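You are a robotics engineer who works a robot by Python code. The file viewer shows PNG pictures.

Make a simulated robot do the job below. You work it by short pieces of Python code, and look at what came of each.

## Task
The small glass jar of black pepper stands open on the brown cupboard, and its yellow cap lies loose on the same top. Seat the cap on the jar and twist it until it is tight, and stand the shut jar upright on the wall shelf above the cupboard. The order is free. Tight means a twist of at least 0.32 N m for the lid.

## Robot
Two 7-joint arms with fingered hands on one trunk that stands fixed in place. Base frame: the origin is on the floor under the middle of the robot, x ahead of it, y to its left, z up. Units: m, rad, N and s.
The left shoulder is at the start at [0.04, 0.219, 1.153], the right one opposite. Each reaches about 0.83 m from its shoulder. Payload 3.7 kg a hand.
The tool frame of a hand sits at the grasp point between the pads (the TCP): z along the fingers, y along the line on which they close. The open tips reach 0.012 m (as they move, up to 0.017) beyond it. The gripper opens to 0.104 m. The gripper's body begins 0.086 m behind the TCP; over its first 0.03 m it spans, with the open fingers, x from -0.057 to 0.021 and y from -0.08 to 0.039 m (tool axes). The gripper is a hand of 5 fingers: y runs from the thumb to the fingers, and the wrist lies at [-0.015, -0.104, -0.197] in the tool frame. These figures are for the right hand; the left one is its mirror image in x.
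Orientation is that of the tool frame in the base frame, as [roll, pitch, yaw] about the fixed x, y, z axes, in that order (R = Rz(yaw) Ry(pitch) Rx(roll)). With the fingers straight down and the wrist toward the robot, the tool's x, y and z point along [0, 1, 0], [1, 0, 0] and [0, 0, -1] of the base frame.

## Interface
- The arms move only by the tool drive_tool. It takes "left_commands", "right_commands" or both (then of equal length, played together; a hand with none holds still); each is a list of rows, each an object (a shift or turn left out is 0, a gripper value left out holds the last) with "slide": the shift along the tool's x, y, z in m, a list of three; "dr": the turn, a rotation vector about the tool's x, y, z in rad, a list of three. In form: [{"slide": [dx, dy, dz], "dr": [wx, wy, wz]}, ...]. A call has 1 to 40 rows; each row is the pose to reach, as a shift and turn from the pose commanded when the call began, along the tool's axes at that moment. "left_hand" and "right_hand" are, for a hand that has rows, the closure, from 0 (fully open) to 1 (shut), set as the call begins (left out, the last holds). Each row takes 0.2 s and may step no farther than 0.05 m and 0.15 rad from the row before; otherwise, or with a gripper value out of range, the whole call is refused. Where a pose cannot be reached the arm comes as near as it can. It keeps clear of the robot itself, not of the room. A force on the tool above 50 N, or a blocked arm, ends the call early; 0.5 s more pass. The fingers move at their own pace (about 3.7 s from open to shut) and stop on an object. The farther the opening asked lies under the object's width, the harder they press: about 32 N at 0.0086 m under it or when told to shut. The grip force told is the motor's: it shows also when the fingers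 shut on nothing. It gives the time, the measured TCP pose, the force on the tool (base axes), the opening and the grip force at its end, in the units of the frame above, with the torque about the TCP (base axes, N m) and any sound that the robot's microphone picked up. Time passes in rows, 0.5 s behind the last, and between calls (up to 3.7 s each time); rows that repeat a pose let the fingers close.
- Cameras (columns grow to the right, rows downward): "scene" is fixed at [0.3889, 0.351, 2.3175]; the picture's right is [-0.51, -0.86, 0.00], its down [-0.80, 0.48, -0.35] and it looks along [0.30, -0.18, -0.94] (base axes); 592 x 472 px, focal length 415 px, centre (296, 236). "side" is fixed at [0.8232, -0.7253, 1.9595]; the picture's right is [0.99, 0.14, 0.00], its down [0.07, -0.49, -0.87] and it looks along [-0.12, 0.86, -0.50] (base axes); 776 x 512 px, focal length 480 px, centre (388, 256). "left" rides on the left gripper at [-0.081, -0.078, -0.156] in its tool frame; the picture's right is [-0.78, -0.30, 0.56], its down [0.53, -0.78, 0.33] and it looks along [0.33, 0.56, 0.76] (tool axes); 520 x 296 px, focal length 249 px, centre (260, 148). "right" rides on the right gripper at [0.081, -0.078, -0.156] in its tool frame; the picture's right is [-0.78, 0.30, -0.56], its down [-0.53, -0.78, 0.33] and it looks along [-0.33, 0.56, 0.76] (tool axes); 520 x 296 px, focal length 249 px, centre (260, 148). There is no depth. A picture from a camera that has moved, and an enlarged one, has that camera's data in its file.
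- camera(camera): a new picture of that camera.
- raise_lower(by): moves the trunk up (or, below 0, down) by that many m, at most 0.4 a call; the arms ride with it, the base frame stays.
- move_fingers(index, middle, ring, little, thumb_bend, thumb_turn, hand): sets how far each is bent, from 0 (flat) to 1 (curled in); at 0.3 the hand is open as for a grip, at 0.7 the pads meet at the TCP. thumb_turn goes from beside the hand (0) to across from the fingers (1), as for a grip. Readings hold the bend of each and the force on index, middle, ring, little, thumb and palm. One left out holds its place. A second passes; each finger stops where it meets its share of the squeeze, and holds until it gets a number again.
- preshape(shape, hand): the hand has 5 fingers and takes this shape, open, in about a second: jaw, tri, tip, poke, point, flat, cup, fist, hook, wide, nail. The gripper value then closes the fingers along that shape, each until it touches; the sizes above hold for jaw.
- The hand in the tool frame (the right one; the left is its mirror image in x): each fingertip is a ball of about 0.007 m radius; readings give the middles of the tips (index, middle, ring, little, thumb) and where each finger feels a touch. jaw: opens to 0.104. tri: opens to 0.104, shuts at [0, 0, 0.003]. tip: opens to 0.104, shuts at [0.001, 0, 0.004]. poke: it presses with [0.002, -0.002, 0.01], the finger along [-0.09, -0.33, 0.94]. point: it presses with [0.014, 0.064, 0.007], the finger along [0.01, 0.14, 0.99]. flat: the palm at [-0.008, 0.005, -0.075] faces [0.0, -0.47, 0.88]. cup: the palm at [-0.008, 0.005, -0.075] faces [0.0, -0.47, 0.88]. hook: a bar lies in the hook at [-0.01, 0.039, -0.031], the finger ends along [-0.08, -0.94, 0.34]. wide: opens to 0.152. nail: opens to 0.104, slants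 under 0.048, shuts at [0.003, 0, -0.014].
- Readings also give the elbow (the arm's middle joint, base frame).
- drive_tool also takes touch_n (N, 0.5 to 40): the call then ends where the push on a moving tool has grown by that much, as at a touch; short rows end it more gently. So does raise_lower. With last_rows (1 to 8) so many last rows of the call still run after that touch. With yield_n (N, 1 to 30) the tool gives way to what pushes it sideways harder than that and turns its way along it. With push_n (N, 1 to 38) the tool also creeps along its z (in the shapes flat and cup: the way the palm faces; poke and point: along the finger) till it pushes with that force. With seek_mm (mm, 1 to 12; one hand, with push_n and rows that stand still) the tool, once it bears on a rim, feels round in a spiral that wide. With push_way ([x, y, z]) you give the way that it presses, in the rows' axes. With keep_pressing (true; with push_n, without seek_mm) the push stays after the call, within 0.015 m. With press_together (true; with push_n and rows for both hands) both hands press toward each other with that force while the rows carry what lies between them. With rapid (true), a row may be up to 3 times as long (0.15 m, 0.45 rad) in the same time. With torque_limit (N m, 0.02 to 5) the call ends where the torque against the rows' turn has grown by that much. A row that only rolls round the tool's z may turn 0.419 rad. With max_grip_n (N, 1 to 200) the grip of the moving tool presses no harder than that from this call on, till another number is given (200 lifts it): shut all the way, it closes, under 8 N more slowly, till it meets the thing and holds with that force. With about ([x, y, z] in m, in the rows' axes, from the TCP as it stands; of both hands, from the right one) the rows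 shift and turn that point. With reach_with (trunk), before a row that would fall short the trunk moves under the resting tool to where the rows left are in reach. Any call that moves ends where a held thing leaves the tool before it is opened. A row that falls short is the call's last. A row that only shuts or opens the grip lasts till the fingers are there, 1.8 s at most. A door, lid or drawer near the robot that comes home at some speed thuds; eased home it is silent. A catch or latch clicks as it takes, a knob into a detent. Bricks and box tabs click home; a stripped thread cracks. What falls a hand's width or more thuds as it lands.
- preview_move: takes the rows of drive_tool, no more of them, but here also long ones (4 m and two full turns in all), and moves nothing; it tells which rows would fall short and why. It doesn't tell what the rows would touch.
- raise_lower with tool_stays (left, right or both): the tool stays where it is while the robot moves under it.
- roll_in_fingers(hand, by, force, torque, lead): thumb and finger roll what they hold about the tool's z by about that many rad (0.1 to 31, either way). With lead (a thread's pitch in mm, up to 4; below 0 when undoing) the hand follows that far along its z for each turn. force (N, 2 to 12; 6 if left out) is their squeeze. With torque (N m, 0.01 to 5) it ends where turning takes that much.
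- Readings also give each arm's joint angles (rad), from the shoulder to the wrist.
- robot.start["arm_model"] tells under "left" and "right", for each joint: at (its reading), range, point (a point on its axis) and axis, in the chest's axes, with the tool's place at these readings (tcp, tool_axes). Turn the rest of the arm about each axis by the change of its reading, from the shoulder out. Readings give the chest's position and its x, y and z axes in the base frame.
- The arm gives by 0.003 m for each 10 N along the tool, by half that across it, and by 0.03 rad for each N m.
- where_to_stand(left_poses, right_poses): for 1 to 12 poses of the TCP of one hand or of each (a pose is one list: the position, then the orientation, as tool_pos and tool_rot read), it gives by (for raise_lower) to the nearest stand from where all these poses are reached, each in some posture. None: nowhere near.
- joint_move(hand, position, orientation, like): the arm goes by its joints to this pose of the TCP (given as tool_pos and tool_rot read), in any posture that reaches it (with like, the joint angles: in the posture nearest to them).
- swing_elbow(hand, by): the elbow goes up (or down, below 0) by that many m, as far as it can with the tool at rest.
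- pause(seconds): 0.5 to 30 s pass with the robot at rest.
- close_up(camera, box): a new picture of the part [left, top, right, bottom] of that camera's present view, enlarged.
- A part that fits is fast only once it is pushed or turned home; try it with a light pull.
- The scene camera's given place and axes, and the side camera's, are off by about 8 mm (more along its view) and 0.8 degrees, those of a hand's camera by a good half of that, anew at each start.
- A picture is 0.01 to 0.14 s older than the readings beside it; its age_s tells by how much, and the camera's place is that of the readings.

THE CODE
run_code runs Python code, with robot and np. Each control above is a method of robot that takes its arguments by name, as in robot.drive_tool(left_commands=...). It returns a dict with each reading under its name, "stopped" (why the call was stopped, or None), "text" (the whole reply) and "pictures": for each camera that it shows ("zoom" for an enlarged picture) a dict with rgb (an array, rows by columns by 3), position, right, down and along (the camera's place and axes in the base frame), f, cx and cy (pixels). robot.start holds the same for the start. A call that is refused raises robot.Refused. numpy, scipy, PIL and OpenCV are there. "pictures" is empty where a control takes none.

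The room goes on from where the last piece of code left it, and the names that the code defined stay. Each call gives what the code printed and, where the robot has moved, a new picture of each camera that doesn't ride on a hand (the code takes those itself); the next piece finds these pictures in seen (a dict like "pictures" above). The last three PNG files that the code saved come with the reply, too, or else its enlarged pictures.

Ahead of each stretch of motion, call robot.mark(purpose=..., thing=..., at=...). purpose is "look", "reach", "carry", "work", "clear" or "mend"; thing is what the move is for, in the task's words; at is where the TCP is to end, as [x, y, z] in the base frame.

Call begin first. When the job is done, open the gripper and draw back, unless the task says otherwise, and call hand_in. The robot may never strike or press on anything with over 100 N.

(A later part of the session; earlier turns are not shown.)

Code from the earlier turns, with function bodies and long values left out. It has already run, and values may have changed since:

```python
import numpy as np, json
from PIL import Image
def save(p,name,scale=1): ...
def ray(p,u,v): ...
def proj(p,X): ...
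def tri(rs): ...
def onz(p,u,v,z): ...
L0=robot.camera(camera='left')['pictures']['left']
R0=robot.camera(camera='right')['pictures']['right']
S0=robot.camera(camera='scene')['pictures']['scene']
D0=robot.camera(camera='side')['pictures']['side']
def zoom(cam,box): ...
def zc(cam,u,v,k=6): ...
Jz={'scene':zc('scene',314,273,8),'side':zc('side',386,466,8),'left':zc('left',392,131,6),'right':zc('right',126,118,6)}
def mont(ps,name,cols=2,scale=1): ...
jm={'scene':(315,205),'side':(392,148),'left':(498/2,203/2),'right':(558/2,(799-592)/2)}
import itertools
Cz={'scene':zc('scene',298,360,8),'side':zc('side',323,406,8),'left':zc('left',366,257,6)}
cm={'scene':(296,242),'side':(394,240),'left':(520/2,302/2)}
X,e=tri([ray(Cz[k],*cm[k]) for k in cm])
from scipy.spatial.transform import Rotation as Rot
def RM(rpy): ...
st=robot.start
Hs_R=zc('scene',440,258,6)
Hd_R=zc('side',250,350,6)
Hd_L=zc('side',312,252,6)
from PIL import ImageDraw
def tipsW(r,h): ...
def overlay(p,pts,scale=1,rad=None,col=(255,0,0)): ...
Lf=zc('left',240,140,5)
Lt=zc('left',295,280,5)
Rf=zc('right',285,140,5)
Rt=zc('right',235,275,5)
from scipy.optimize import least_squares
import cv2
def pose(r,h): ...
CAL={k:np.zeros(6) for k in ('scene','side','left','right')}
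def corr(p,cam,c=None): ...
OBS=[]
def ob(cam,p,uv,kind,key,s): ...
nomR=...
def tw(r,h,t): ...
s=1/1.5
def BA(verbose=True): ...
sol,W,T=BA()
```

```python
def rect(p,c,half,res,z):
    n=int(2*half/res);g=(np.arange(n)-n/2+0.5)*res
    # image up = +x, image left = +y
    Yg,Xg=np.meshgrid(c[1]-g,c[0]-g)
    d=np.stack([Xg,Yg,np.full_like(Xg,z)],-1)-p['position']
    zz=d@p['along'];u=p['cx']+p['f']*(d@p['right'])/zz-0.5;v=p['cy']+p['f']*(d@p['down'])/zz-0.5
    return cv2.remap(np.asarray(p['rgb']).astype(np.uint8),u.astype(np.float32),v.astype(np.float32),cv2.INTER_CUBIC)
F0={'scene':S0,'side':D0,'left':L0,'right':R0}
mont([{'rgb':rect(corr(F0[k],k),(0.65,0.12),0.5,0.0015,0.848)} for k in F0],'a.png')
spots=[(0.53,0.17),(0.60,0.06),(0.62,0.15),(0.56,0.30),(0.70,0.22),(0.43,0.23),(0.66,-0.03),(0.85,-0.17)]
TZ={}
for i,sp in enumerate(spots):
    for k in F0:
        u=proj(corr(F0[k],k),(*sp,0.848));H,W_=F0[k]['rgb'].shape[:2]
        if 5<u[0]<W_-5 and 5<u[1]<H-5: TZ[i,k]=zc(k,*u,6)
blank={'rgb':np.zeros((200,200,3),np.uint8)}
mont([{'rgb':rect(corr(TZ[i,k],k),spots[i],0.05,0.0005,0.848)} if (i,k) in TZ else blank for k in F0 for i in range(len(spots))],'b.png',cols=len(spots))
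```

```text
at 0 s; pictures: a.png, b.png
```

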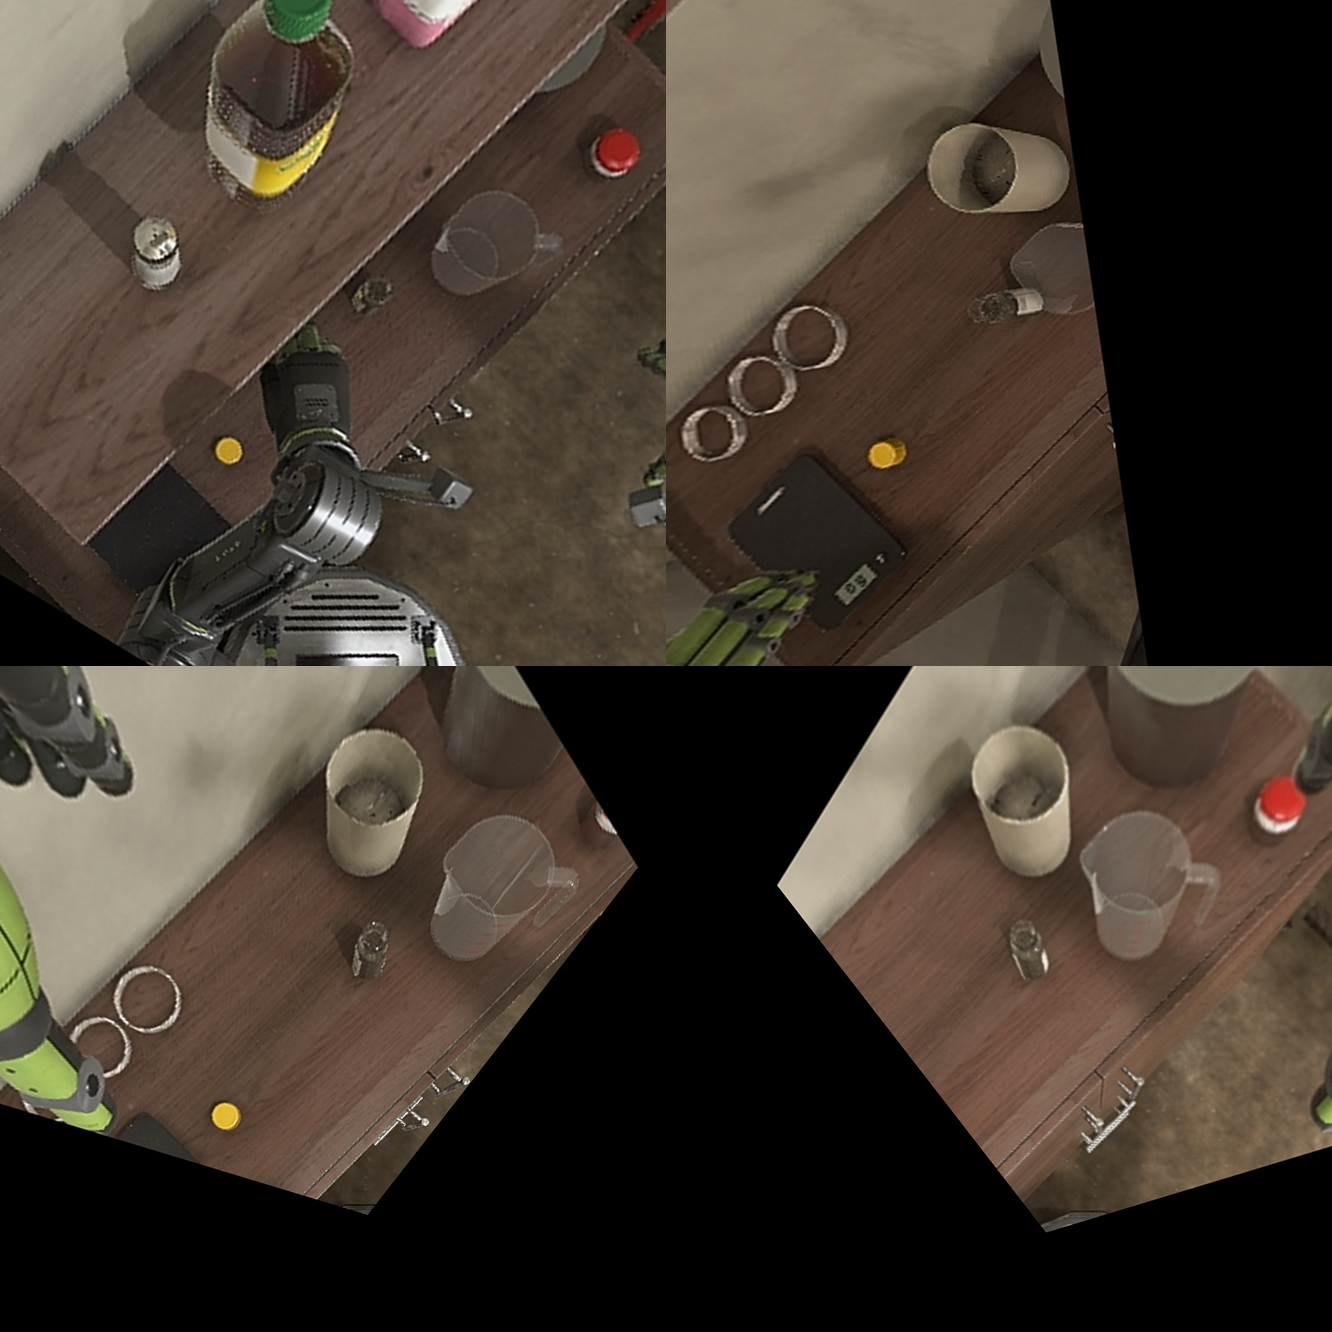

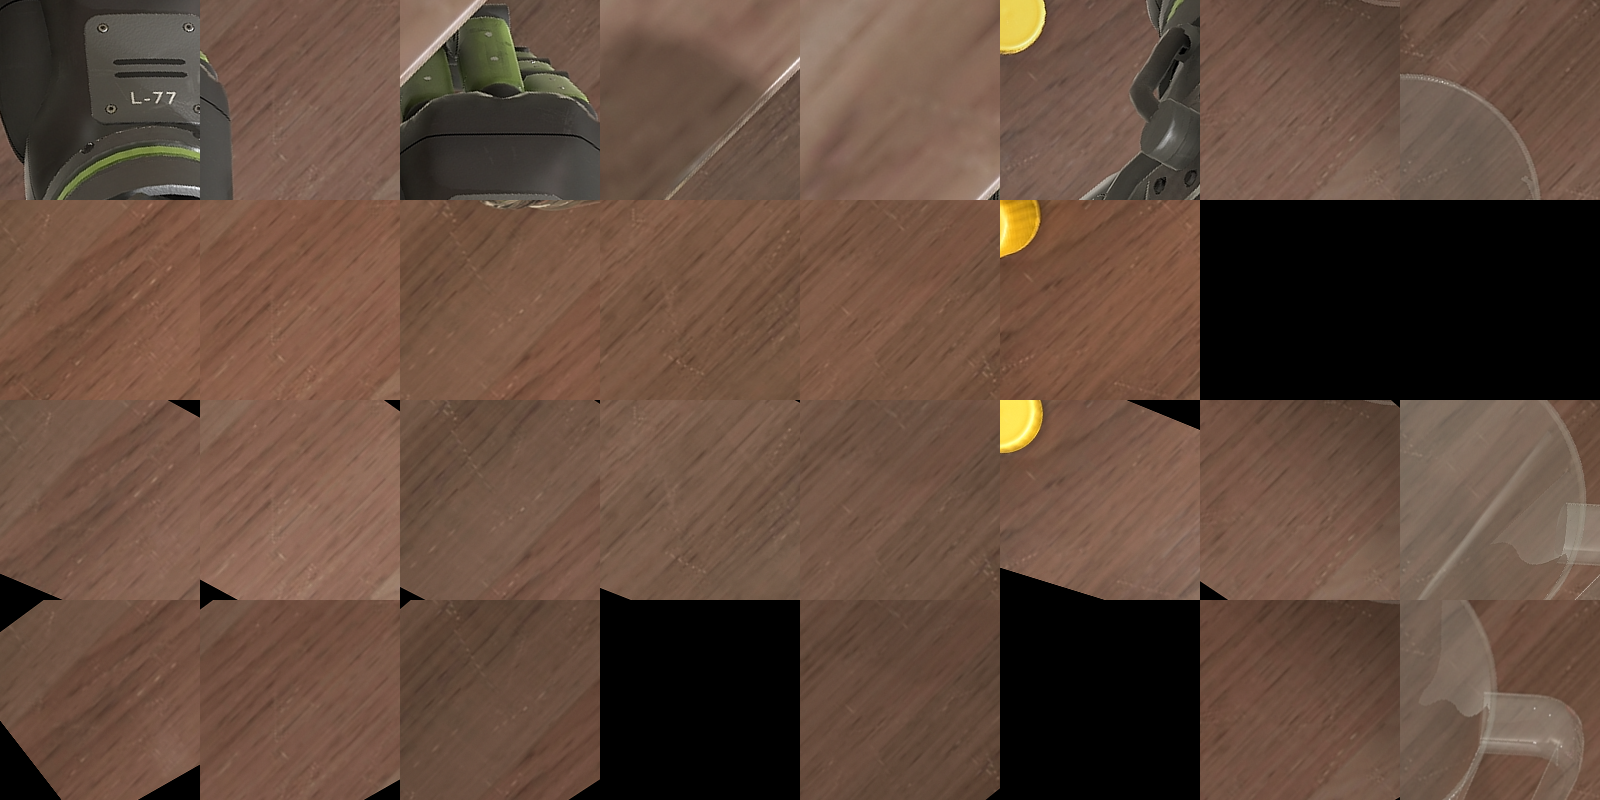

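```python
def hp(im):
    g=cv2.cvtColor(im,cv2.COLOR_RGB2GRAY).astype(np.float32)
    return np.clip(cv2.GaussianBlur(g,(0,0),1.0)-cv2.GaussianBlur(g,(0,0),5),-6,6)
def match(pa,pb,sp,z,half=0.02,srch=0.012):
    A=hp(rect(pa,sp,half,0.0005,z));B=hp(rect(pb,sp,half+srch,0.0005,z))
    r=cv2.matchTemplate(B,A,cv2.TM_CCOEFF_NORMED);_,m,_,(j,i)=cv2.minMaxLoc(r)
    if not(0<i<r.shape[0]-1 and 0<j<r.shape[1]-1): return 0,None
    di=0.5*(r[i-1,j]-r[i+1,j])/(r[i-1,j]-2*r[i,j]+r[i+1,j]);dj=0.5*(r[i,j-1]-r[i,j+1])/(r[i,j-1]-2*r[i,j]+r[i,j+1])
    c=(r.shape[0]-1)/2
    return m,np.array([sp[0]-(i+di-c)*0.0005,sp[1]-(j+dj-c)*0.0005,z])
more=[(0.79,0.13),(0.82,-0.25),(0.90,-0.17),(0.44,0.255),(0.50,0.12),(0.62,0.26),(0.40,0.25)]
for sp in more:
    i=len(spots);spots.append(sp)
    for k in F0:
        u=proj(corr(F0[k],k),(*sp,0.848));H,W_=F0[k]['rgb'].shape[:2]
        if 5<u[0]<W_-5 and 5<u[1]<H-5: TZ[i,k]=zc(k,*u,6)
for i,sp in enumerate(spots):
    best=[]
    for ref in F0:
        if (i,ref) not in TZ: continue
        got=[(ref,1,np.array([*sp,0.848]))]
        for k in F0:
            if k!=ref and (i,k) in TZ:
                m,X=match(corr(TZ[i,ref],ref),corr(TZ[i,k],k),sp,0.848)
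                if m>0.6: got.append((k,m,X))
        if len(got)>len(best): best=got
    print(i,sp,[(k,round(m,2),((X[:2]-sp)*1000).round(1)) for k,m,X in best])
    if len(best)>1:
        for k,m,X in best: ob(k,TZ[i,k],proj(corr(TZ[i,k],k),X),'pl',f'p{i}',1.0)
# left-hand plate screws in the scene camera
pz=corr(TZ[0,'scene'],'scene')
for k,(j,i) in {'s1':(102.5,28),'s2':(189,27.5),'s3':(111,108.5)}.items():
    X=np.array([spots[0][0]-(i-100)*0.0005,spots[0][1]-(j-100)*0.0005,0.848])
    ob('scene',TZ[0,'scene'],proj(pz,X),'tool',(k,'left',st),2)
sol,W,T=BA()
```

```text
0 (0.53, 0.17) [('side', 1, array([0., 0.])), ('left', 0.97, array([ 1. , -0.9])), ('right', 0.97, array([ 1.6, -2.3]))]
1 (0.6, 0.06) [('scene', 1, array([0., 0.])), ('side', 0.94, array([-0.5,  1. ])), ('left', 0.96, array([0.6, 0.6])), ('right', 0.94, array([ 0.9, -0.7]))]
2 (0.62, 0.15) [('side', 1, array([0., 0.])), ('left', 0.96, array([ 1. , -0.5])), ('right', 0.95, array([ 1.3, -2. ]))]
3 (0.56, 0.3) [('side', 1, array([0., 0.])), ('left', 0.97, array([ 1.1, -0.8]))]
4 (0.7, 0.22) [('side', 1, array([0., 0.])), ('left', 0.97, array([ 1. , -0.5])), ('right', 0.95, array([ 1.2, -1.8]))]
5 (0.43, 0.23) [('scene', 1, array([0., 0.])), ('side', 0.74, array([-0.4,  2.1])), ('left', 0.78, array([0.3, 0.8]))]
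6 (0.66, -0.03) [('scene', 1, array([0., 0.])), ('left', 0.96, array([0.4, 0.4])), ('right', 0.95, array([ 0.9, -0.6]))]
7 (0.85, -0.17) [('scene', 1, array([0., 0.]))]
8 (0.79, 0.13) [('side', 1, array([0., 0.])), ('left', 0.97, array([ 1., -0.])), ('right', 0.96, array([ 1. , -1.1]))]
9 (0.82, -0.25) [('scene', 1, array([0., 0.])), ('left', 0.67, array([-0.3,  1.1])), ('right', 0.96, array([ 1. , -0.4]))]
10 (0.9, -0.17) [('scene', 1, array([0., 0.])), ('right', 0.76, array([ 0.9, -0.6]))]
11 (0.44, 0.255) [('scene', 1, array([0., 0.])), ('side', 0.92, array([-0.6,  2.3])), ('left', 0.92, array([0.6, 1.1]))]
12 (0.5, 0.12) [('side', 1, array([0., 0.])), ('left', 0.93, array([ 1., -1.])), ('right', 0.94, array([ 1.4, -2.2]))]
13 (0.62, 0.26) [('side', 1, array([0., 0.])), ('left', 0.96, array([ 0.8, -0.7])), ('right', 0.97, array([ 1.4, -2.6]))]
14 (0.4, 0.25) [('side', 1, array([0., 0.])), ('scene', 0.66, array([ 0.5, -2.4])), ('left', 0.7, array([ 1.1, -1.4]))]
scene [  2.7 -10.2 -11.8] [0.31 0.46 0.29]
side [-2.   4.7 -4.7] [ 0.77 -0.19 -0.08]
left [-3.8  0.8  3.4] [ 0.47  0.05 -0.24]
right [-3.   1.2 -3.9] [ 0.   -0.3   0.32]
cap [0.4746 0.2778 0.8662]
jar [0.6975 0.0687 0.9482]
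sh1 [0.3624 0.4279 1.5131]
sh2 [ 0.9956 -0.2042  1.507 ]
sh3 [ 1.1648 -0.038   1.5109]
plane 0.8480367288745722 rms 0.3970016280600862 max 1.6985772478864845
at 0 s; pictures: 071_zoom.png, 072_zoom.png, 073_zoom.png
```

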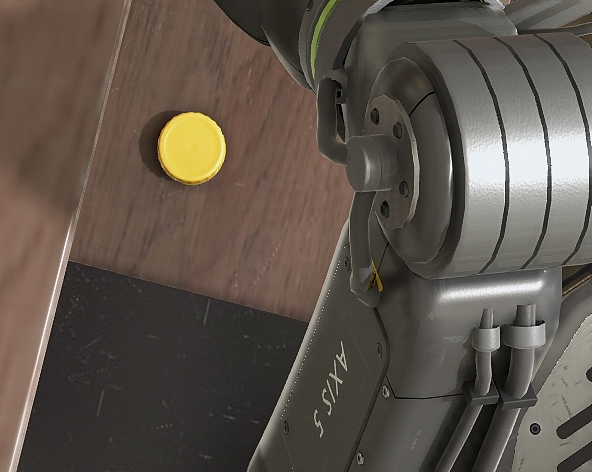

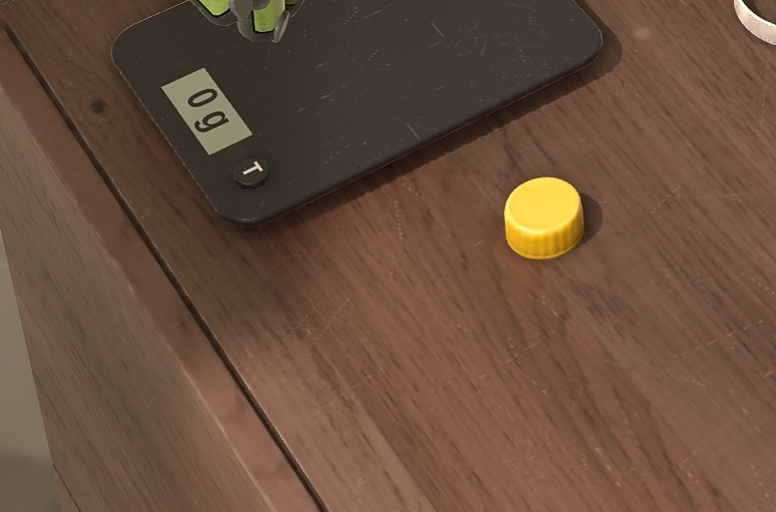

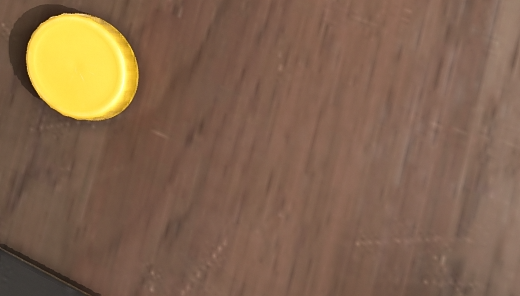

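```python
ZT=0.848
def circ(c,r,ax=(0,0,1),n=60):
    ax=np.array(ax,float);ax/=np.linalg.norm(ax);a=np.cross(ax,[0.1,1,0.05]);a/=np.linalg.norm(a);b=np.cross(ax,a)
    t=np.linspace(0,2*np.pi,n+1);return np.array(c)+r*(np.outer(np.cos(t),a)+np.outer(np.sin(t),b))
def draw(p,cam,curves,scale=1,cols=None):
    q=corr(p,cam)
    im=Image.fromarray(np.asarray(p['rgb']).astype(np.uint8));im=im.resize((int(im.width*scale),int(im.height*scale)),Image.LANCZOS)
    d=ImageDraw.Draw(im)
    for i,c in enumerate(curves):
        d.line([tuple(proj(q,X)*scale) for X in c],fill=(cols or [(255,0,0),(0,255,255),(255,0,255),(0,255,0)]*9)[i])
    return {'rgb':np.array(im)}
J=W['jar'].copy();C=W['cap'].copy()
jc=[circ(J,0.0175),circ([*J[:2],ZT+0.002],0.0225),circ([*J[:2],ZT+0.074],0.0225)]
mont([draw(Jz[k],k,jc,1.5 if k in('left','right') else 1) for k in Jz],'a.png')
cc=[circ(C,0.019),circ([*C[:2],ZT],0.0208)]
mont([draw(Cz[k],k,cc,1.5 if k in('left','right') else 1) for k in Cz],'b.png')
s1=zoom('scene',[120,260,320,450]);s2=zoom('side',[270,130,430,240])
mont([s1,s2],'c.png')
```

```text
at 0 s; pictures: a.png, b.png, c.png
```

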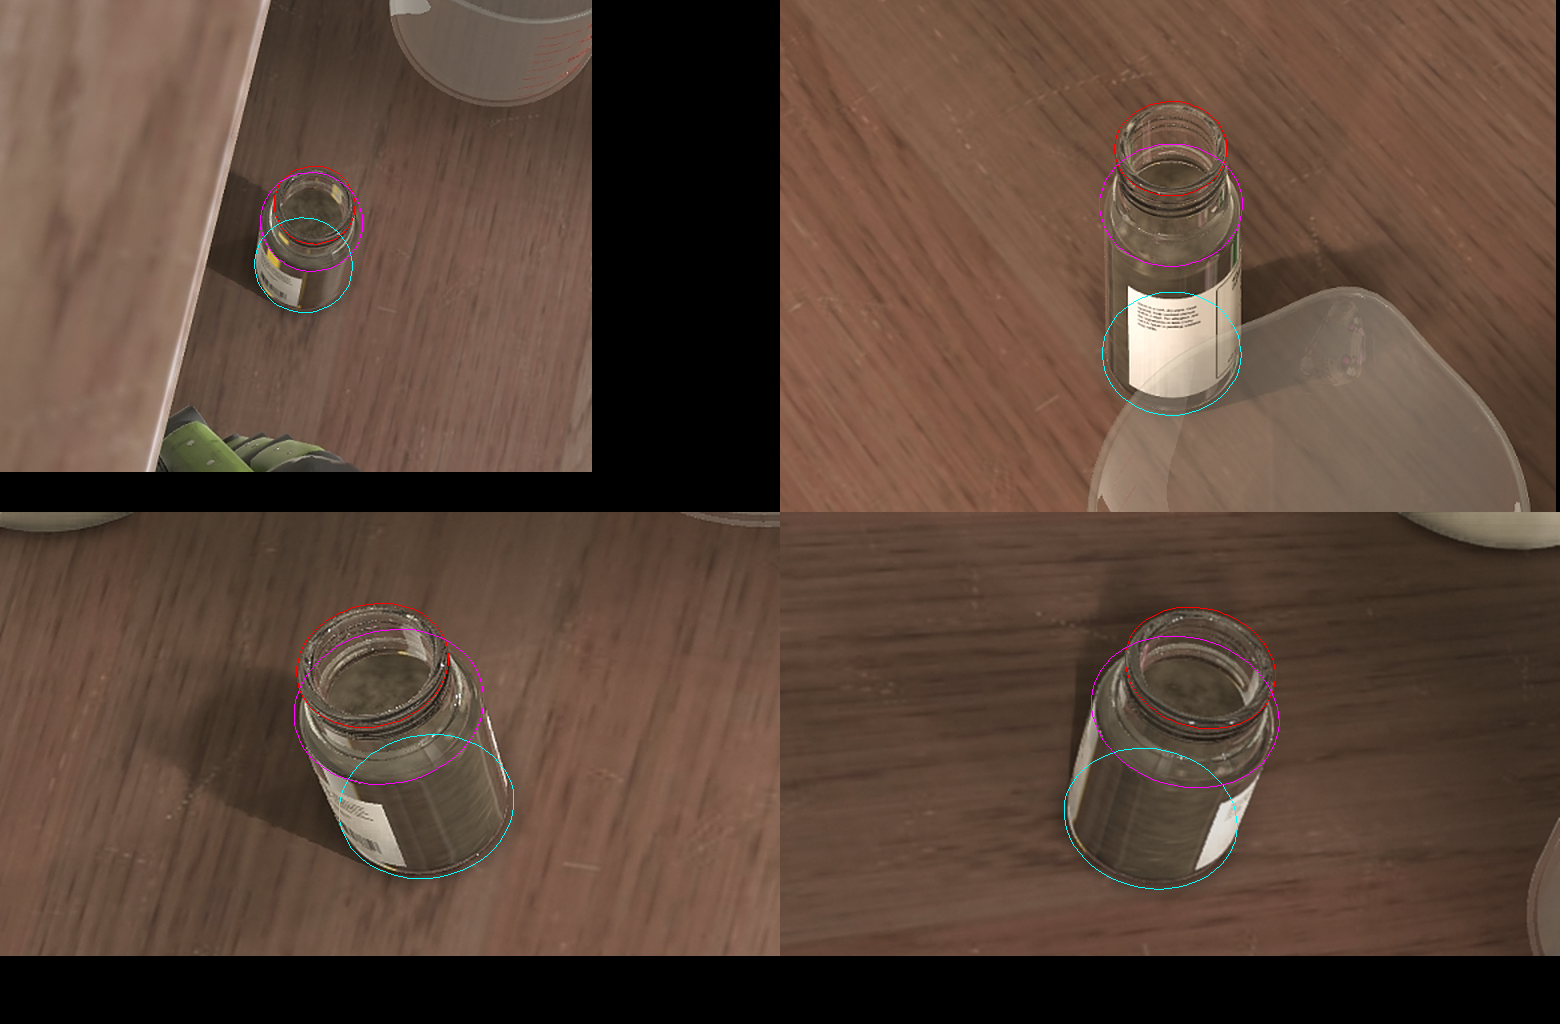

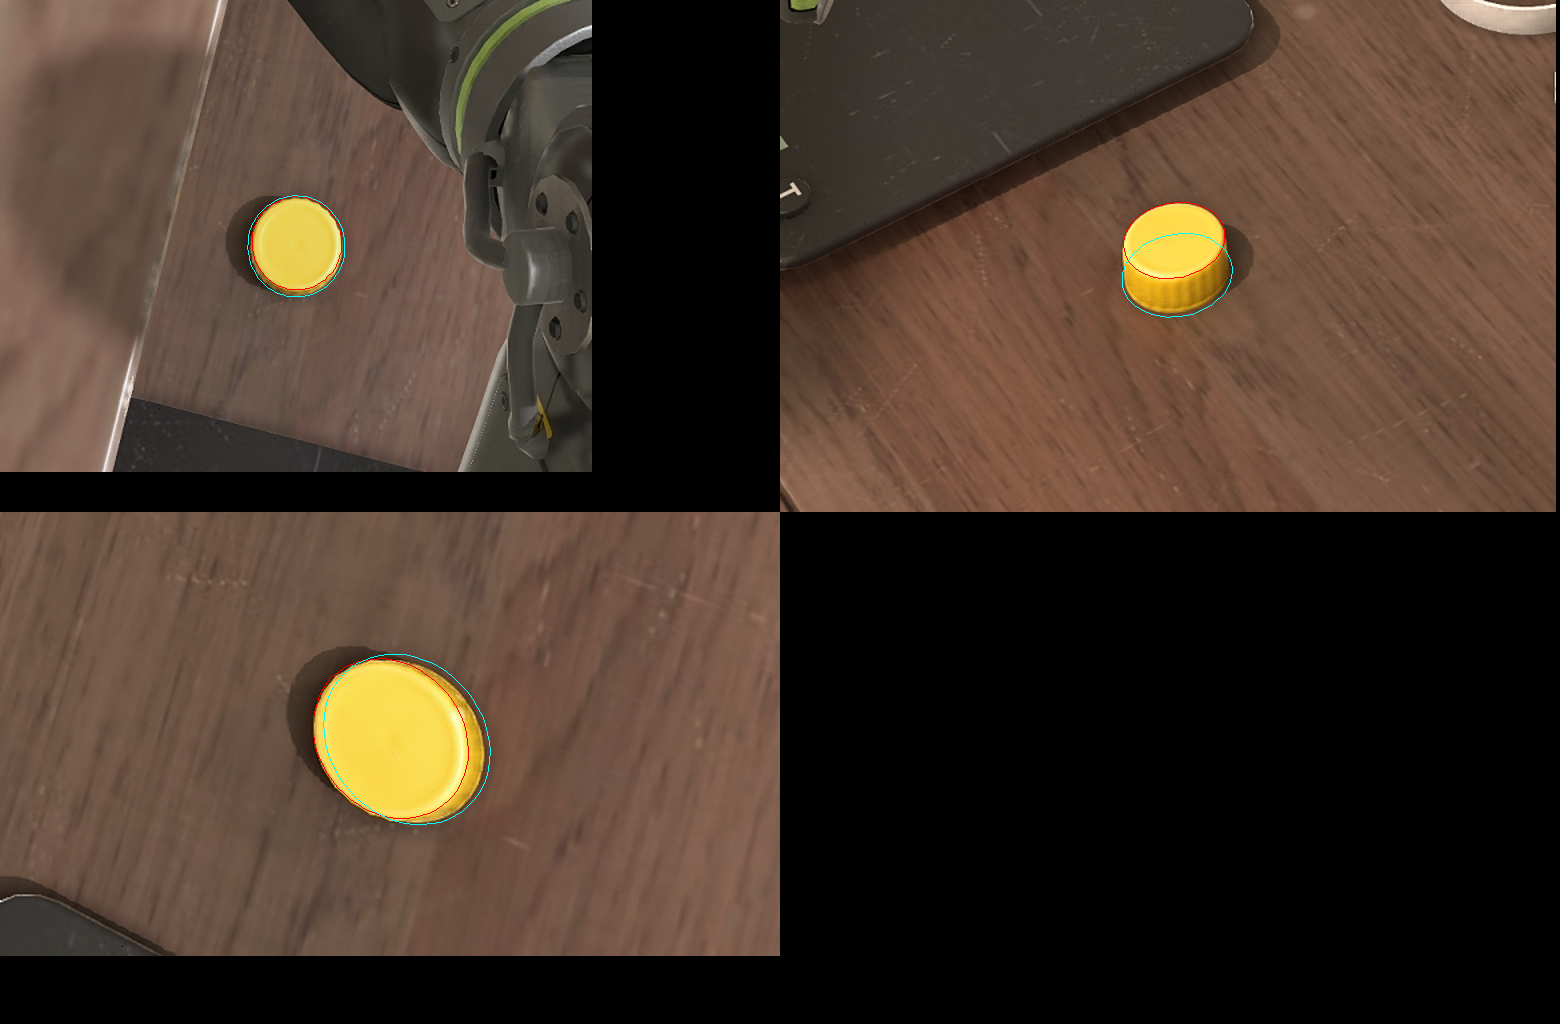

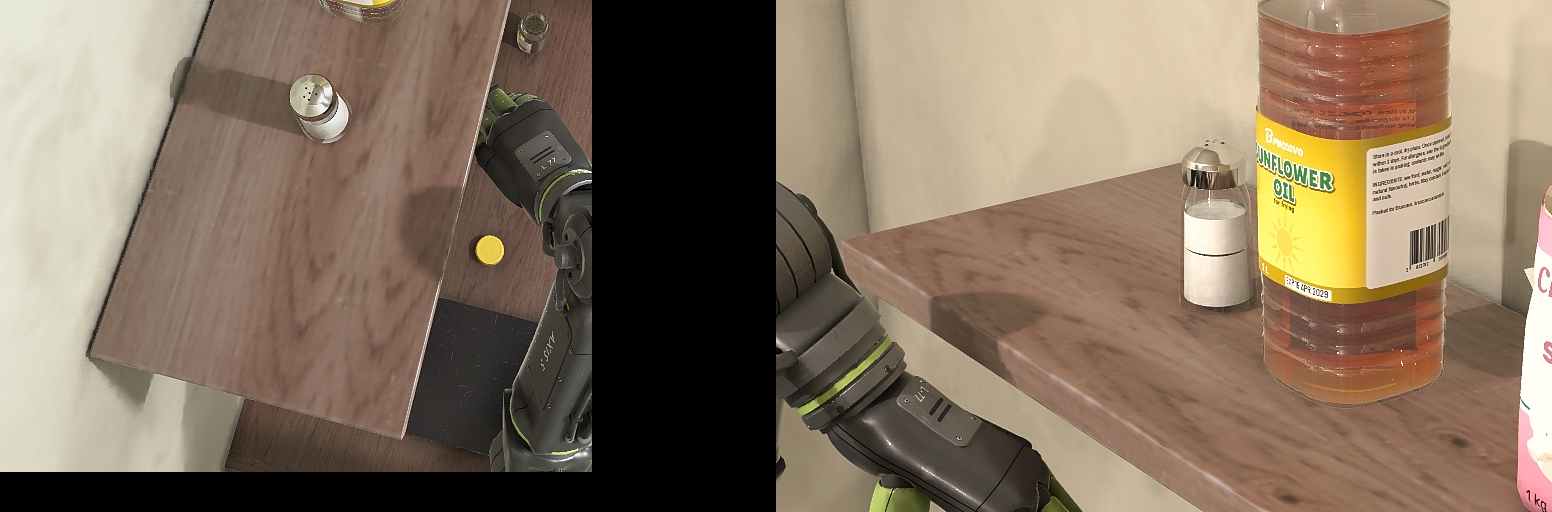

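```python
q1,q2=corr(s1,'scene'),corr(s2,'side')
print('corner',tri([ray(q1,403,437),ray(q2,843-776,241)]))
print('salt top',tri([ray(q1,310,94),ray(q2,1213-776,145)]))
ZS=1.510
for n,uv in [('fl',(403,437)),('bl',(89,356)),('front',(509,0)),('salt',(326,118)),('oil',(360,22))]: print(n,onz(q1,*uv,ZS).round(3))
for n,k,uv in [('jugbase','left',(868/2,180/2)),('jugbase','right',(364/2,279/2)),('cupfront','right',(245/2,403/2)),('cupfront','right',(0,470/2)),('scale','side',(333,376)),('scale','side',(272,407))]:
    print(n,onz(corr(F0[k],k),*uv,ZT).round(3))
print('spout',tri([ray(corr(L0,'left'),802/2,146/2),ray(corr(R0,'right'),354/2,201/2)]))
print('jugtop',tri([ray(corr(L0,'left'),876/2,108/2),ray(corr(R0,'right'),398/2,242/2)]))
print('cup top',tri([ray(corr(L0,'left'),698/2,141/2),ray(corr(R0,'right'),338/2,117/2)]))
AM=robot.start['arm_model'];CH=np.array(st['chest position']);CA=np.array(st['chest axes']).T
def rv(a,t):
    K=np.array([[0,-a[2],a[1]],[a[2],0,-a[0]],[-a[1],a[0],0]]);return np.eye(3)+np.sin(t)*K+(1-np.cos(t))*K@K
def FK(h,q,dz=0):
    m=AM[h];R=np.eye(3);t=np.zeros(3);pts=[];axs=[]
    for i in range(7):
        p=np.array(m['point'][i]);a=np.array(m['axis'][i]);a=a/np.linalg.norm(a)
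        pts.append(R@p+t);axs.append(R@a)
        Ri=rv(a,q[i]-m['at'][i]);t=R@(p-Ri@p)+t;R=R@Ri
    P=R@np.array(m['tcp'])+t;Rt=R@np.array(m['tool_axes']).T
    o=CH+[0,0,dz]
    return CA@P+o,CA@Rt,np.array(pts)@CA.T+o,np.array(axs)@CA.T
for h in('left','right'):
    P,R,pts,_=FK(h,st[h+'_joint angles']);print(P,st[h+'_tool_pos'],pts[3],st[h+'_elbow'])
def IK(h,P,R,q0,dz=0,it=60,null=0.03):
    q=np.array(q0,float);rg=np.array(AM[h]['range']);mid=rg.mean(1);hw=(rg[:,1]-rg[:,0])/2
    for k in range(it):
        p,r,pts,ax=FK(h,q,dz)
        e=np.r_[P-p,0.3*Rot.from_matrix(R@r.T).as_rotvec()]
        Jm=np.vstack([np.cross(ax,p-pts).T,0.3*ax.T])
        Ji=Jm.T@np.linalg.inv(Jm@Jm.T+1e-4*np.eye(6))
        dq=Ji@e
        if k<5: dq+=(np.eye(7)-Ji@Jm)@(-null*((q-mid)/hw)**5*4)
        dq*=min(1,0.3/np.abs(dq).max())
        q=np.clip(q+dq,rg[:,0]+0.03,rg[:,1]-0.03)
        if k>5 and np.linalg.norm(e)<2e-4: break
    return q,np.linalg.norm(e)
def Rdown(a):  # fingers down; a = heading of tool y (deg)
    a=np.radians(a);y=np.array([np.cos(a),np.sin(a),0]);z=np.array([0,0,-1.]);return np.stack([np.cross(y,z),y,z],1)
def RsideL(a,pitch): # left hand, index on top; a = heading of tool z, pitched down
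    a=np.radians(a);p=np.radians(pitch);z=np.array([np.cos(a)*np.cos(p),np.sin(a)*np.cos(p),-np.sin(p)]);y=np.array([-np.sin(a),np.cos(a),0]);return np.stack([np.cross(y,z),y,z],1)
def rpy(R): return Rot.from_matrix(R).as_euler('xyz').tolist()
def rows(P0,R0,poses):
    return [{'slide':(R0.T@(P-P0)).tolist(),'dr':Rot.from_matrix(R0.T@R).as_rotvec().tolist()} for P,R in poses]
PR,RR=pose(st,'right');PL,RL=pose(st,'left')
r=robot.preview_move(right_commands=rows(PR,RR,[(np.array([0.47,0.1,1.0]),Rdown(40)),(C+[0,0,0.06],Rdown(45)),(C+[0,0,-0.005],Rdown(45))]));print(r)
r=robot.preview_move(left_commands=rows(PL,RL,[(np.array([0.55,0.2,1.1]),RsideL(-35,50)),(np.array([*J[:2],ZT+0.055]),RsideL(-40,15))]));print(r)
```

```text
corner (array([0.36067077, 0.4290314 , 1.51078314]), [0.0005062129572236193, 0.0005062129572235787])
salt top (array([0.59226399, 0.36653154, 1.59817211]), [2.7287423994078807e-05, 2.7287423994247292e-05])
fl [0.36  0.429 1.51 ]
bl [0.528 0.6   1.51 ]
front [0.601 0.19  1.51 ]
salt [0.593 0.367 1.51 ]
oil [0.648 0.305 1.51 ]
jugbase [ 0.761 -0.074  0.848]
jugbase [ 0.757 -0.075  0.848]
cupfront [ 0.53  -0.033  0.848]
cupfront [0.384 0.116 0.848]
scale [0.468 0.418 0.848]
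scale [0.317 0.26  0.848]
spout (array([ 0.7630054 , -0.00634305,  0.99617287]), [0.0004130220229780357, 0.0004130220229780482])
jugtop (array([ 0.74445914, -0.07517315,  1.00524645]), [0.0022440014929884936, 0.002244001492988573])
cup top (array([0.86731559, 0.06939922, 0.98228891]), [0.0008849464253208218, 0.0008849464253213441])
[0.48893914 0.21974648 1.37727255] [0.4915, 0.2201, 1.3762] [0.25617165 0.35799906 1.34058201] [0.2548, 0.3582, 1.3424]
[ 0.47480457 -0.10847235  1.37844449] [0.4773, -0.1078, 1.3753] [ 0.22599379 -0.30564869  1.39610268] [0.2263, -0.3031, 1.3951]
{'stopped': None, 'text': 'every row is in reach\nright fingertips at the last pose, as now bent (base frame): [[0.511, 0.323, 0.86], [0.524, 0.311, 0.859], [0.536, 0.299, 0.864], [0.545, 0.287, 0.883], [0.433, 0.236, 0.861]]', 'every row is in reach': '', 'right fingertips at the last pose, as now bent (base frame)': [[0.511, 0.323, 0.86], [0.524, 0.311, 0.859], [0.536, 0.299, 0.864], [0.545, 0.287, 0.883], [0.433, 0.236, 0.861]], 'pictures': {}}
{'stopped': None, 'text': 'every row is in reach\nleft fingertips at the last pose, as now bent (base frame): [[0.737, 0.109, 0.909], [0.735, 0.112, 0.892], [0.73, 0.118, 0.877], [0.711, 0.13, 0.867], [0.66, 0.021, 0.903]]', 'every row is in reach': '', 'left fingertips at the last pose, as now bent (base frame)': [[0.737, 0.109, 0.909], [0.735, 0.112, 0.892], [0.73, 0.118, 0.877], [0.711, 0.13, 0.867], [0.66, 0.021, 0.903]], 'pictures': {}}
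at 0 s; pictures: scene, side
```

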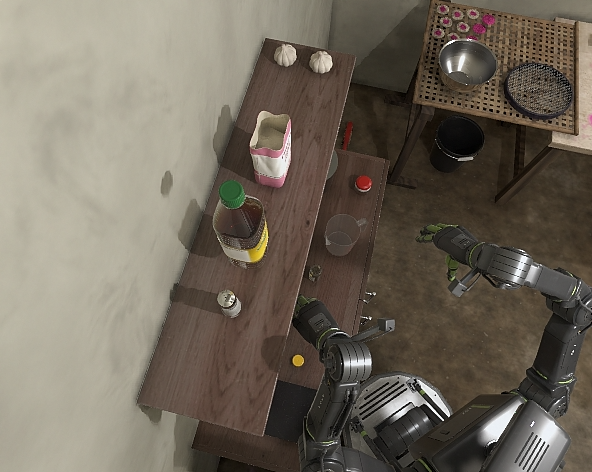

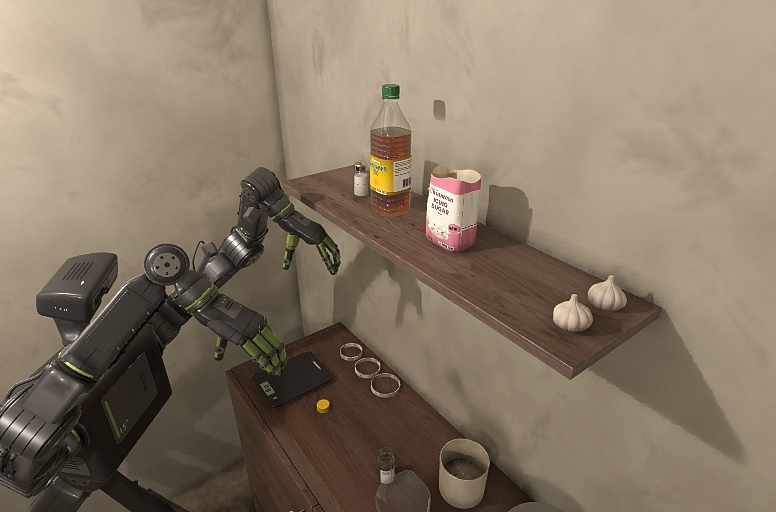

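```python
import re
def pv(h,poses,P0=None,R0=None):
    if P0 is None: P0,R0=CMD[h]
    r=robot.preview_move(**{h+'_commands':rows(P0,R0,poses)})
    return '\n'.join(l for l in r['text'].split('\n') if 'fingertips' not in l)
CMD={'left':(PL,RL),'right':(PR,RR)}
pre=[(np.array([0.47,0.1,1.0]),Rdown(40)),(C+[0,0,0.06],Rdown(50)),(C+[0,0,-0.005],Rdown(50)),(C+[0,0,0.1],Rdown(50))]
for ws in [(0.50,0.05,1.0),(0.45,0.0,1.0),(0.42,-0.05,1.0),(0.45,-0.1,1.0),(0.5,-0.05,1.0),(0.52,0.08,0.95)]:
    ws=np.array(ws)
    a=list(range(50,231,20))
    print(ws,'CCW',a);print('   ',pv('right',pre+[(ws,Rdown(x)) for x in a])[:330])
    a=list(range(50,-231,-20))
    print(ws,'CW',a);print('   ',pv('right',pre+[(ws,Rdown(x)) for x in a])[:330])
```

```text
[0.5  0.05 1.  ] CCW [50, 70, 90, 110, 130, 150, 170, 190, 210, 230]
    right hand would fall short: row 6, 7, 8, 9, 10, 11, 12, 13, 14 (row 6: joint 7 at its end (1 is at the shoulder); short by 0.0 m and 0.122 rad; no clear posture reaches the last pose from here; it does with the tool turned by [0.401, -0.332, 0.0] rad about the base axes; with reach_with the robot looks for a place from which th
[0.5  0.05 1.  ] CW [50, 30, 10, -10, -30, -50, -70, -90, -110, -130, -150, -170, -190, -210, -230]
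    right hand would fall short: row 13, 14, 15, 16, 17, 18, 19 (row 13: joint 2, 6 at its end (1 is at the shoulder); short by 0.0 m and 0.262 rad; another posture of the arm reaches the last pose; with reach_with the robot looks for a place from which the rows are in reach)
[0.45 0.   1.  ] CCW [50, 70, 90, 110, 130, 150, 170, 190, 210, 230]
    right hand would fall short: row 6, 7, 8, 9, 10, 11, 12 (row 6: joint 7 at its end (1 is at the shoulder); short by 0.001 m and 0.07 rad; another posture of the arm reaches the last pose; with reach_with the robot looks for a place from which the rows are in reach)
[0.45 0.   1.  ] CW [50, 30, 10, -10, -30, -50, -70, -90, -110, -130, -150, -170, -190, -210, -230]
    right hand would fall short: row 17, 18, 19 (row 17: joint 7 at its end (1 is at the shoulder); short by 0.0 m and 1.815 rad; another posture of the arm reaches the last pose; with reach_with the robot looks for a place from which the rows are in reach)
[ 0.42 -0.05  1.  ] CCW [50, 70, 90, 110, 130, 150, 170, 190, 210, 230]
    right hand would fall short: row 6, 7, 8, 9, 10, 11, 12 (row 6: joint 7 at its end (1 is at the shoulder); short by 0.0 m and 0.07 rad; another posture of the arm reaches the last pose; with reach_with the robot looks for a place from which the rows are in reach)
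[ 0.42 -0.05  1.  ] CW [50, 30, 10, -10, -30, -50, -70, -90, -110, -130, -150, -170, -190, -210, -230]
    right hand would fall short: row 17, 18, 19 (row 17: joint 7 at its end (1 is at the shoulder); short by 0.002 m and 1.815 rad; another posture of the arm reaches the last pose; with reach_with the robot looks for a place from which the rows are in reach)
[ 0.45 -0.1   1.  ] CCW [50, 70, 90, 110, 130, 150, 170, 190, 210, 230]
    right hand would fall short: row 6, 7, 8, 9, 10, 11, 12 (row 6: joint 7 at its end (1 is at the shoulder); short by 0.0 m and 0.227 rad; another posture of the arm reaches the last pose; with reach_with the robot looks for a place from which the rows are in reach)
[ 0.45 -0.1   1.  ] CW [50, 30, 10, -10, -30, -50, -70, -90, -110, -130, -150, -170, -190, -210, -230]
    right hand would fall short: row 17, 18, 19 (row 17: joint 7 at its end (1 is at the shoulder); short by 0.001 m and 1.972 rad; another posture of the arm reaches the last pose; with reach_with the robot looks for a place from which the rows are in reach)
[ 0.5  -0.05  1.  ] CCW [50, 70, 90, 110, 130, 150, 170, 190, 210, 230]
    right hand would fall short: row 6, 7, 8, 9, 10, 11, 12 (row 6: joint 7 at its end (1 is at the shoulder); short by 0.001 m and 0.244 rad; another posture of the arm reaches the last pose; with reach_with the robot looks for a place from which the rows are in reach)
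[ 0.5  -0.05  1.  ] CW [50, 30, 10, -10, -30, -50, -70, -90, -110, -130, -150, -170, -190, -210, -230]
    right hand would fall short: row 17, 18, 19 (row 17: joint 7 at its end (1 is at the shoulder); short by 0.002 m and 1.99 rad; another posture of the arm reaches the last pose; with reach_with the robot looks for a place from which the rows are in reach)
[0.52 0.08 0.95] CCW [50, 70, 90, 110, 130, 150, 170, 190, 210, 230]
    right hand would fall short: row 6, 7, 8, 9, 10, 11, 12, 13, 14 (row 6: joint 7 at its end (1 is at the shoulder); short by 0.0 m and 0.14 rad; no clear posture reaches the last pose from here; it does with the tool turned by [0.401, -0.332, 0.0] rad about the base axes; with reach_with the robot looks for a place from which the
[0.52 0.08 0.95] CW [50, 30, 10, -10, -30, -50, -70, -90, -110, -130, -150, -170, -190, -210, -230]
    right hand would fall short: row 12, 13, 14, 15, 16, 17, 18, 19 (row 12: joint 2, 6 at its end (1 is at the shoulder); short by 0.002 m and 0.262 rad; another posture of the arm reaches the last pose; with reach_with the robot looks for a place from which the rows are in reach)
at 0 s; pictures: scene, side
```

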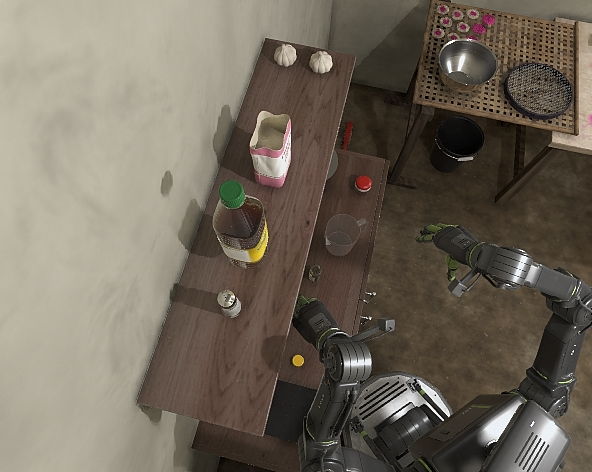

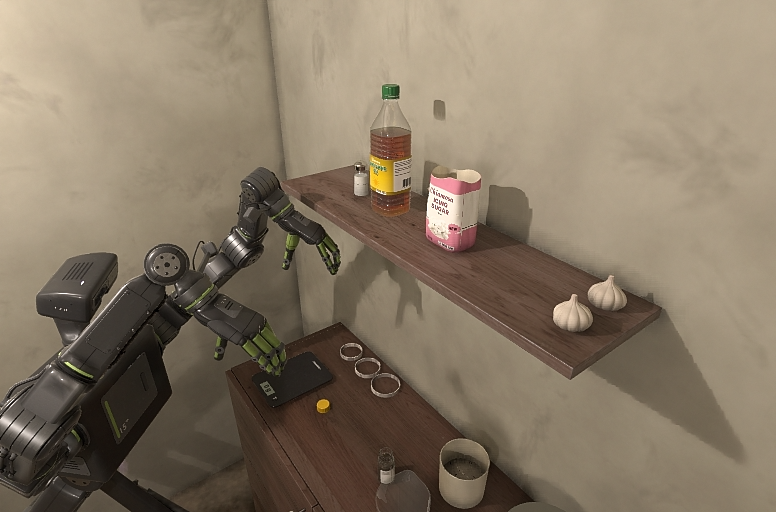

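```python
def firstbad(t):
    m=re.search(r'row (\d+)',t);return int(m.group(1)) if m and 'short' in t else None
for ws in [(0.40,0.15),(0.44,0.11),(0.48,0.07),(0.52,0.03),(0.56,-0.01)]:
  for z in (0.96,1.0,1.06):
    w=np.array([*ws,z])
    a=list(range(40,101,5));b=firstbad(pv('right',pre+[(w,Rdown(x)) for x in a]));hi=a[b-6] if b else a[-1]
    a=list(range(40,-181,-10));t=pv('right',pre+[(w,Rdown(x)) for x in a]);b=firstbad(t);lo=a[b-6] if b else a[-1]
    print(w,hi,lo,t[t.find('('):][:50])
nn=np.array([0.705,0.709,0]);tt=np.array([0.709,-0.705,0])
print('shelf front n',nn@[0.36,0.429,0],nn@[0.601,0.19,0],'left end t',tt@[0.36,0.429,0],'salt',nn@[0.593,0.367,0],tt@[0.593,0.367,0])
preL=[(np.array([0.55,0.2,1.1]),RsideL(-35,50)),(np.array([*J[:2],ZT+0.052]),RsideL(-40,10)),(np.array([0.48,0.07,0.93]),RsideL(-45,10))]
SP=0.64*nn+0.06*tt;print(SP)
for hd in (-20,0,20,40):
    print(hd,pv('left',preL+[(np.array([0.45,0.2,1.25]),RsideL((hd-45)/2,10)),(0.48*nn+0.06*tt+[0,0,1.6],RsideL(hd,10)),(SP+[0,0,1.6],RsideL(hd,10)),(SP+[0,0,1.555],RsideL(hd,10))]))
```

```text
[0.4  0.15 0.96] 80 -50 (row 15: joint 2, 6 at its end (1 is at the should
[0.4  0.15 1.  ] 80 -50 (row 15: joint 2, 6 at its end (1 is at the should
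[0.4  0.15 1.06] 80 -40 (row 14: the arm would meet the robot's body; shor
[0.44 0.11 0.96] 75 -80 (row 18: joint 2, 6 at its end (1 is at the should
[0.44 0.11 1.  ] 75 -70 (row 17: the arm would meet the robot's body; shor
[0.44 0.11 1.06] 75 -60 (row 16: the arm would meet the robot's body; shor
[0.48 0.07 0.96] 65 -90 (row 19: joint 2, 6 at its end (1 is at the should
[0.48 0.07 1.  ] 65 -90 (row 19: the arm would meet the robot's body; shor
[0.48 0.07 1.06] 65 -80 (row 18: the arm would meet the robot's body; shor
[0.52 0.03 0.96] 60 -100 (row 20: joint 2, 6 at its end (1 is at the should
[0.52 0.03 1.  ] 60 -100 (row 20: joint 2, 6 at its end (1 is at the should
[0.52 0.03 1.06] 60 -90 (row 19: the arm would meet the robot's body; shor
[ 0.56 -0.01  0.96] 50 -100 (row 20: joint 2, 6 at its end (1 is at the should
[ 0.56 -0.01  1.  ] 50 -100 (row 20: joint 2, 6 at its end (1 is at the should
[ 0.56 -0.01  1.06] 50 -90 (row 19: joint 2, 6 at its end (1 is at the should
shelf front n 0.5579609999999999 0.5584149999999999 left end t -0.04720500000000001 salt 0.678268 0.16170199999999996
[0.49374 0.41146 0.     ]
-20 left hand would fall short: row 4, 5, 6, 7 (row 4: joint 4 at its end (1 is at the shoulder); short by 0.208 m and 0.14 rad; another posture of the arm reaches the last pose; with reach_with the robot looks for a place from which the rows are in reach)
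0 left hand would fall short: row 4, 5, 6, 7 (row 4: joint 4 at its end (1 is at the shoulder); short by 0.205 m and 0.244 rad; another posture of the arm reaches the last pose; with reach_with the robot looks for a place from which the rows are in reach)
20 left hand would fall short: row 4, 5 (row 4: joint 4 at its end (1 is at the shoulder); short by 0.194 m and 0.332 rad; another posture of the arm reaches the last pose; with reach_with the robot looks for a place from which the rows are in reach)
40 every row is in reach
at 0 s; pictures: scene, side
```

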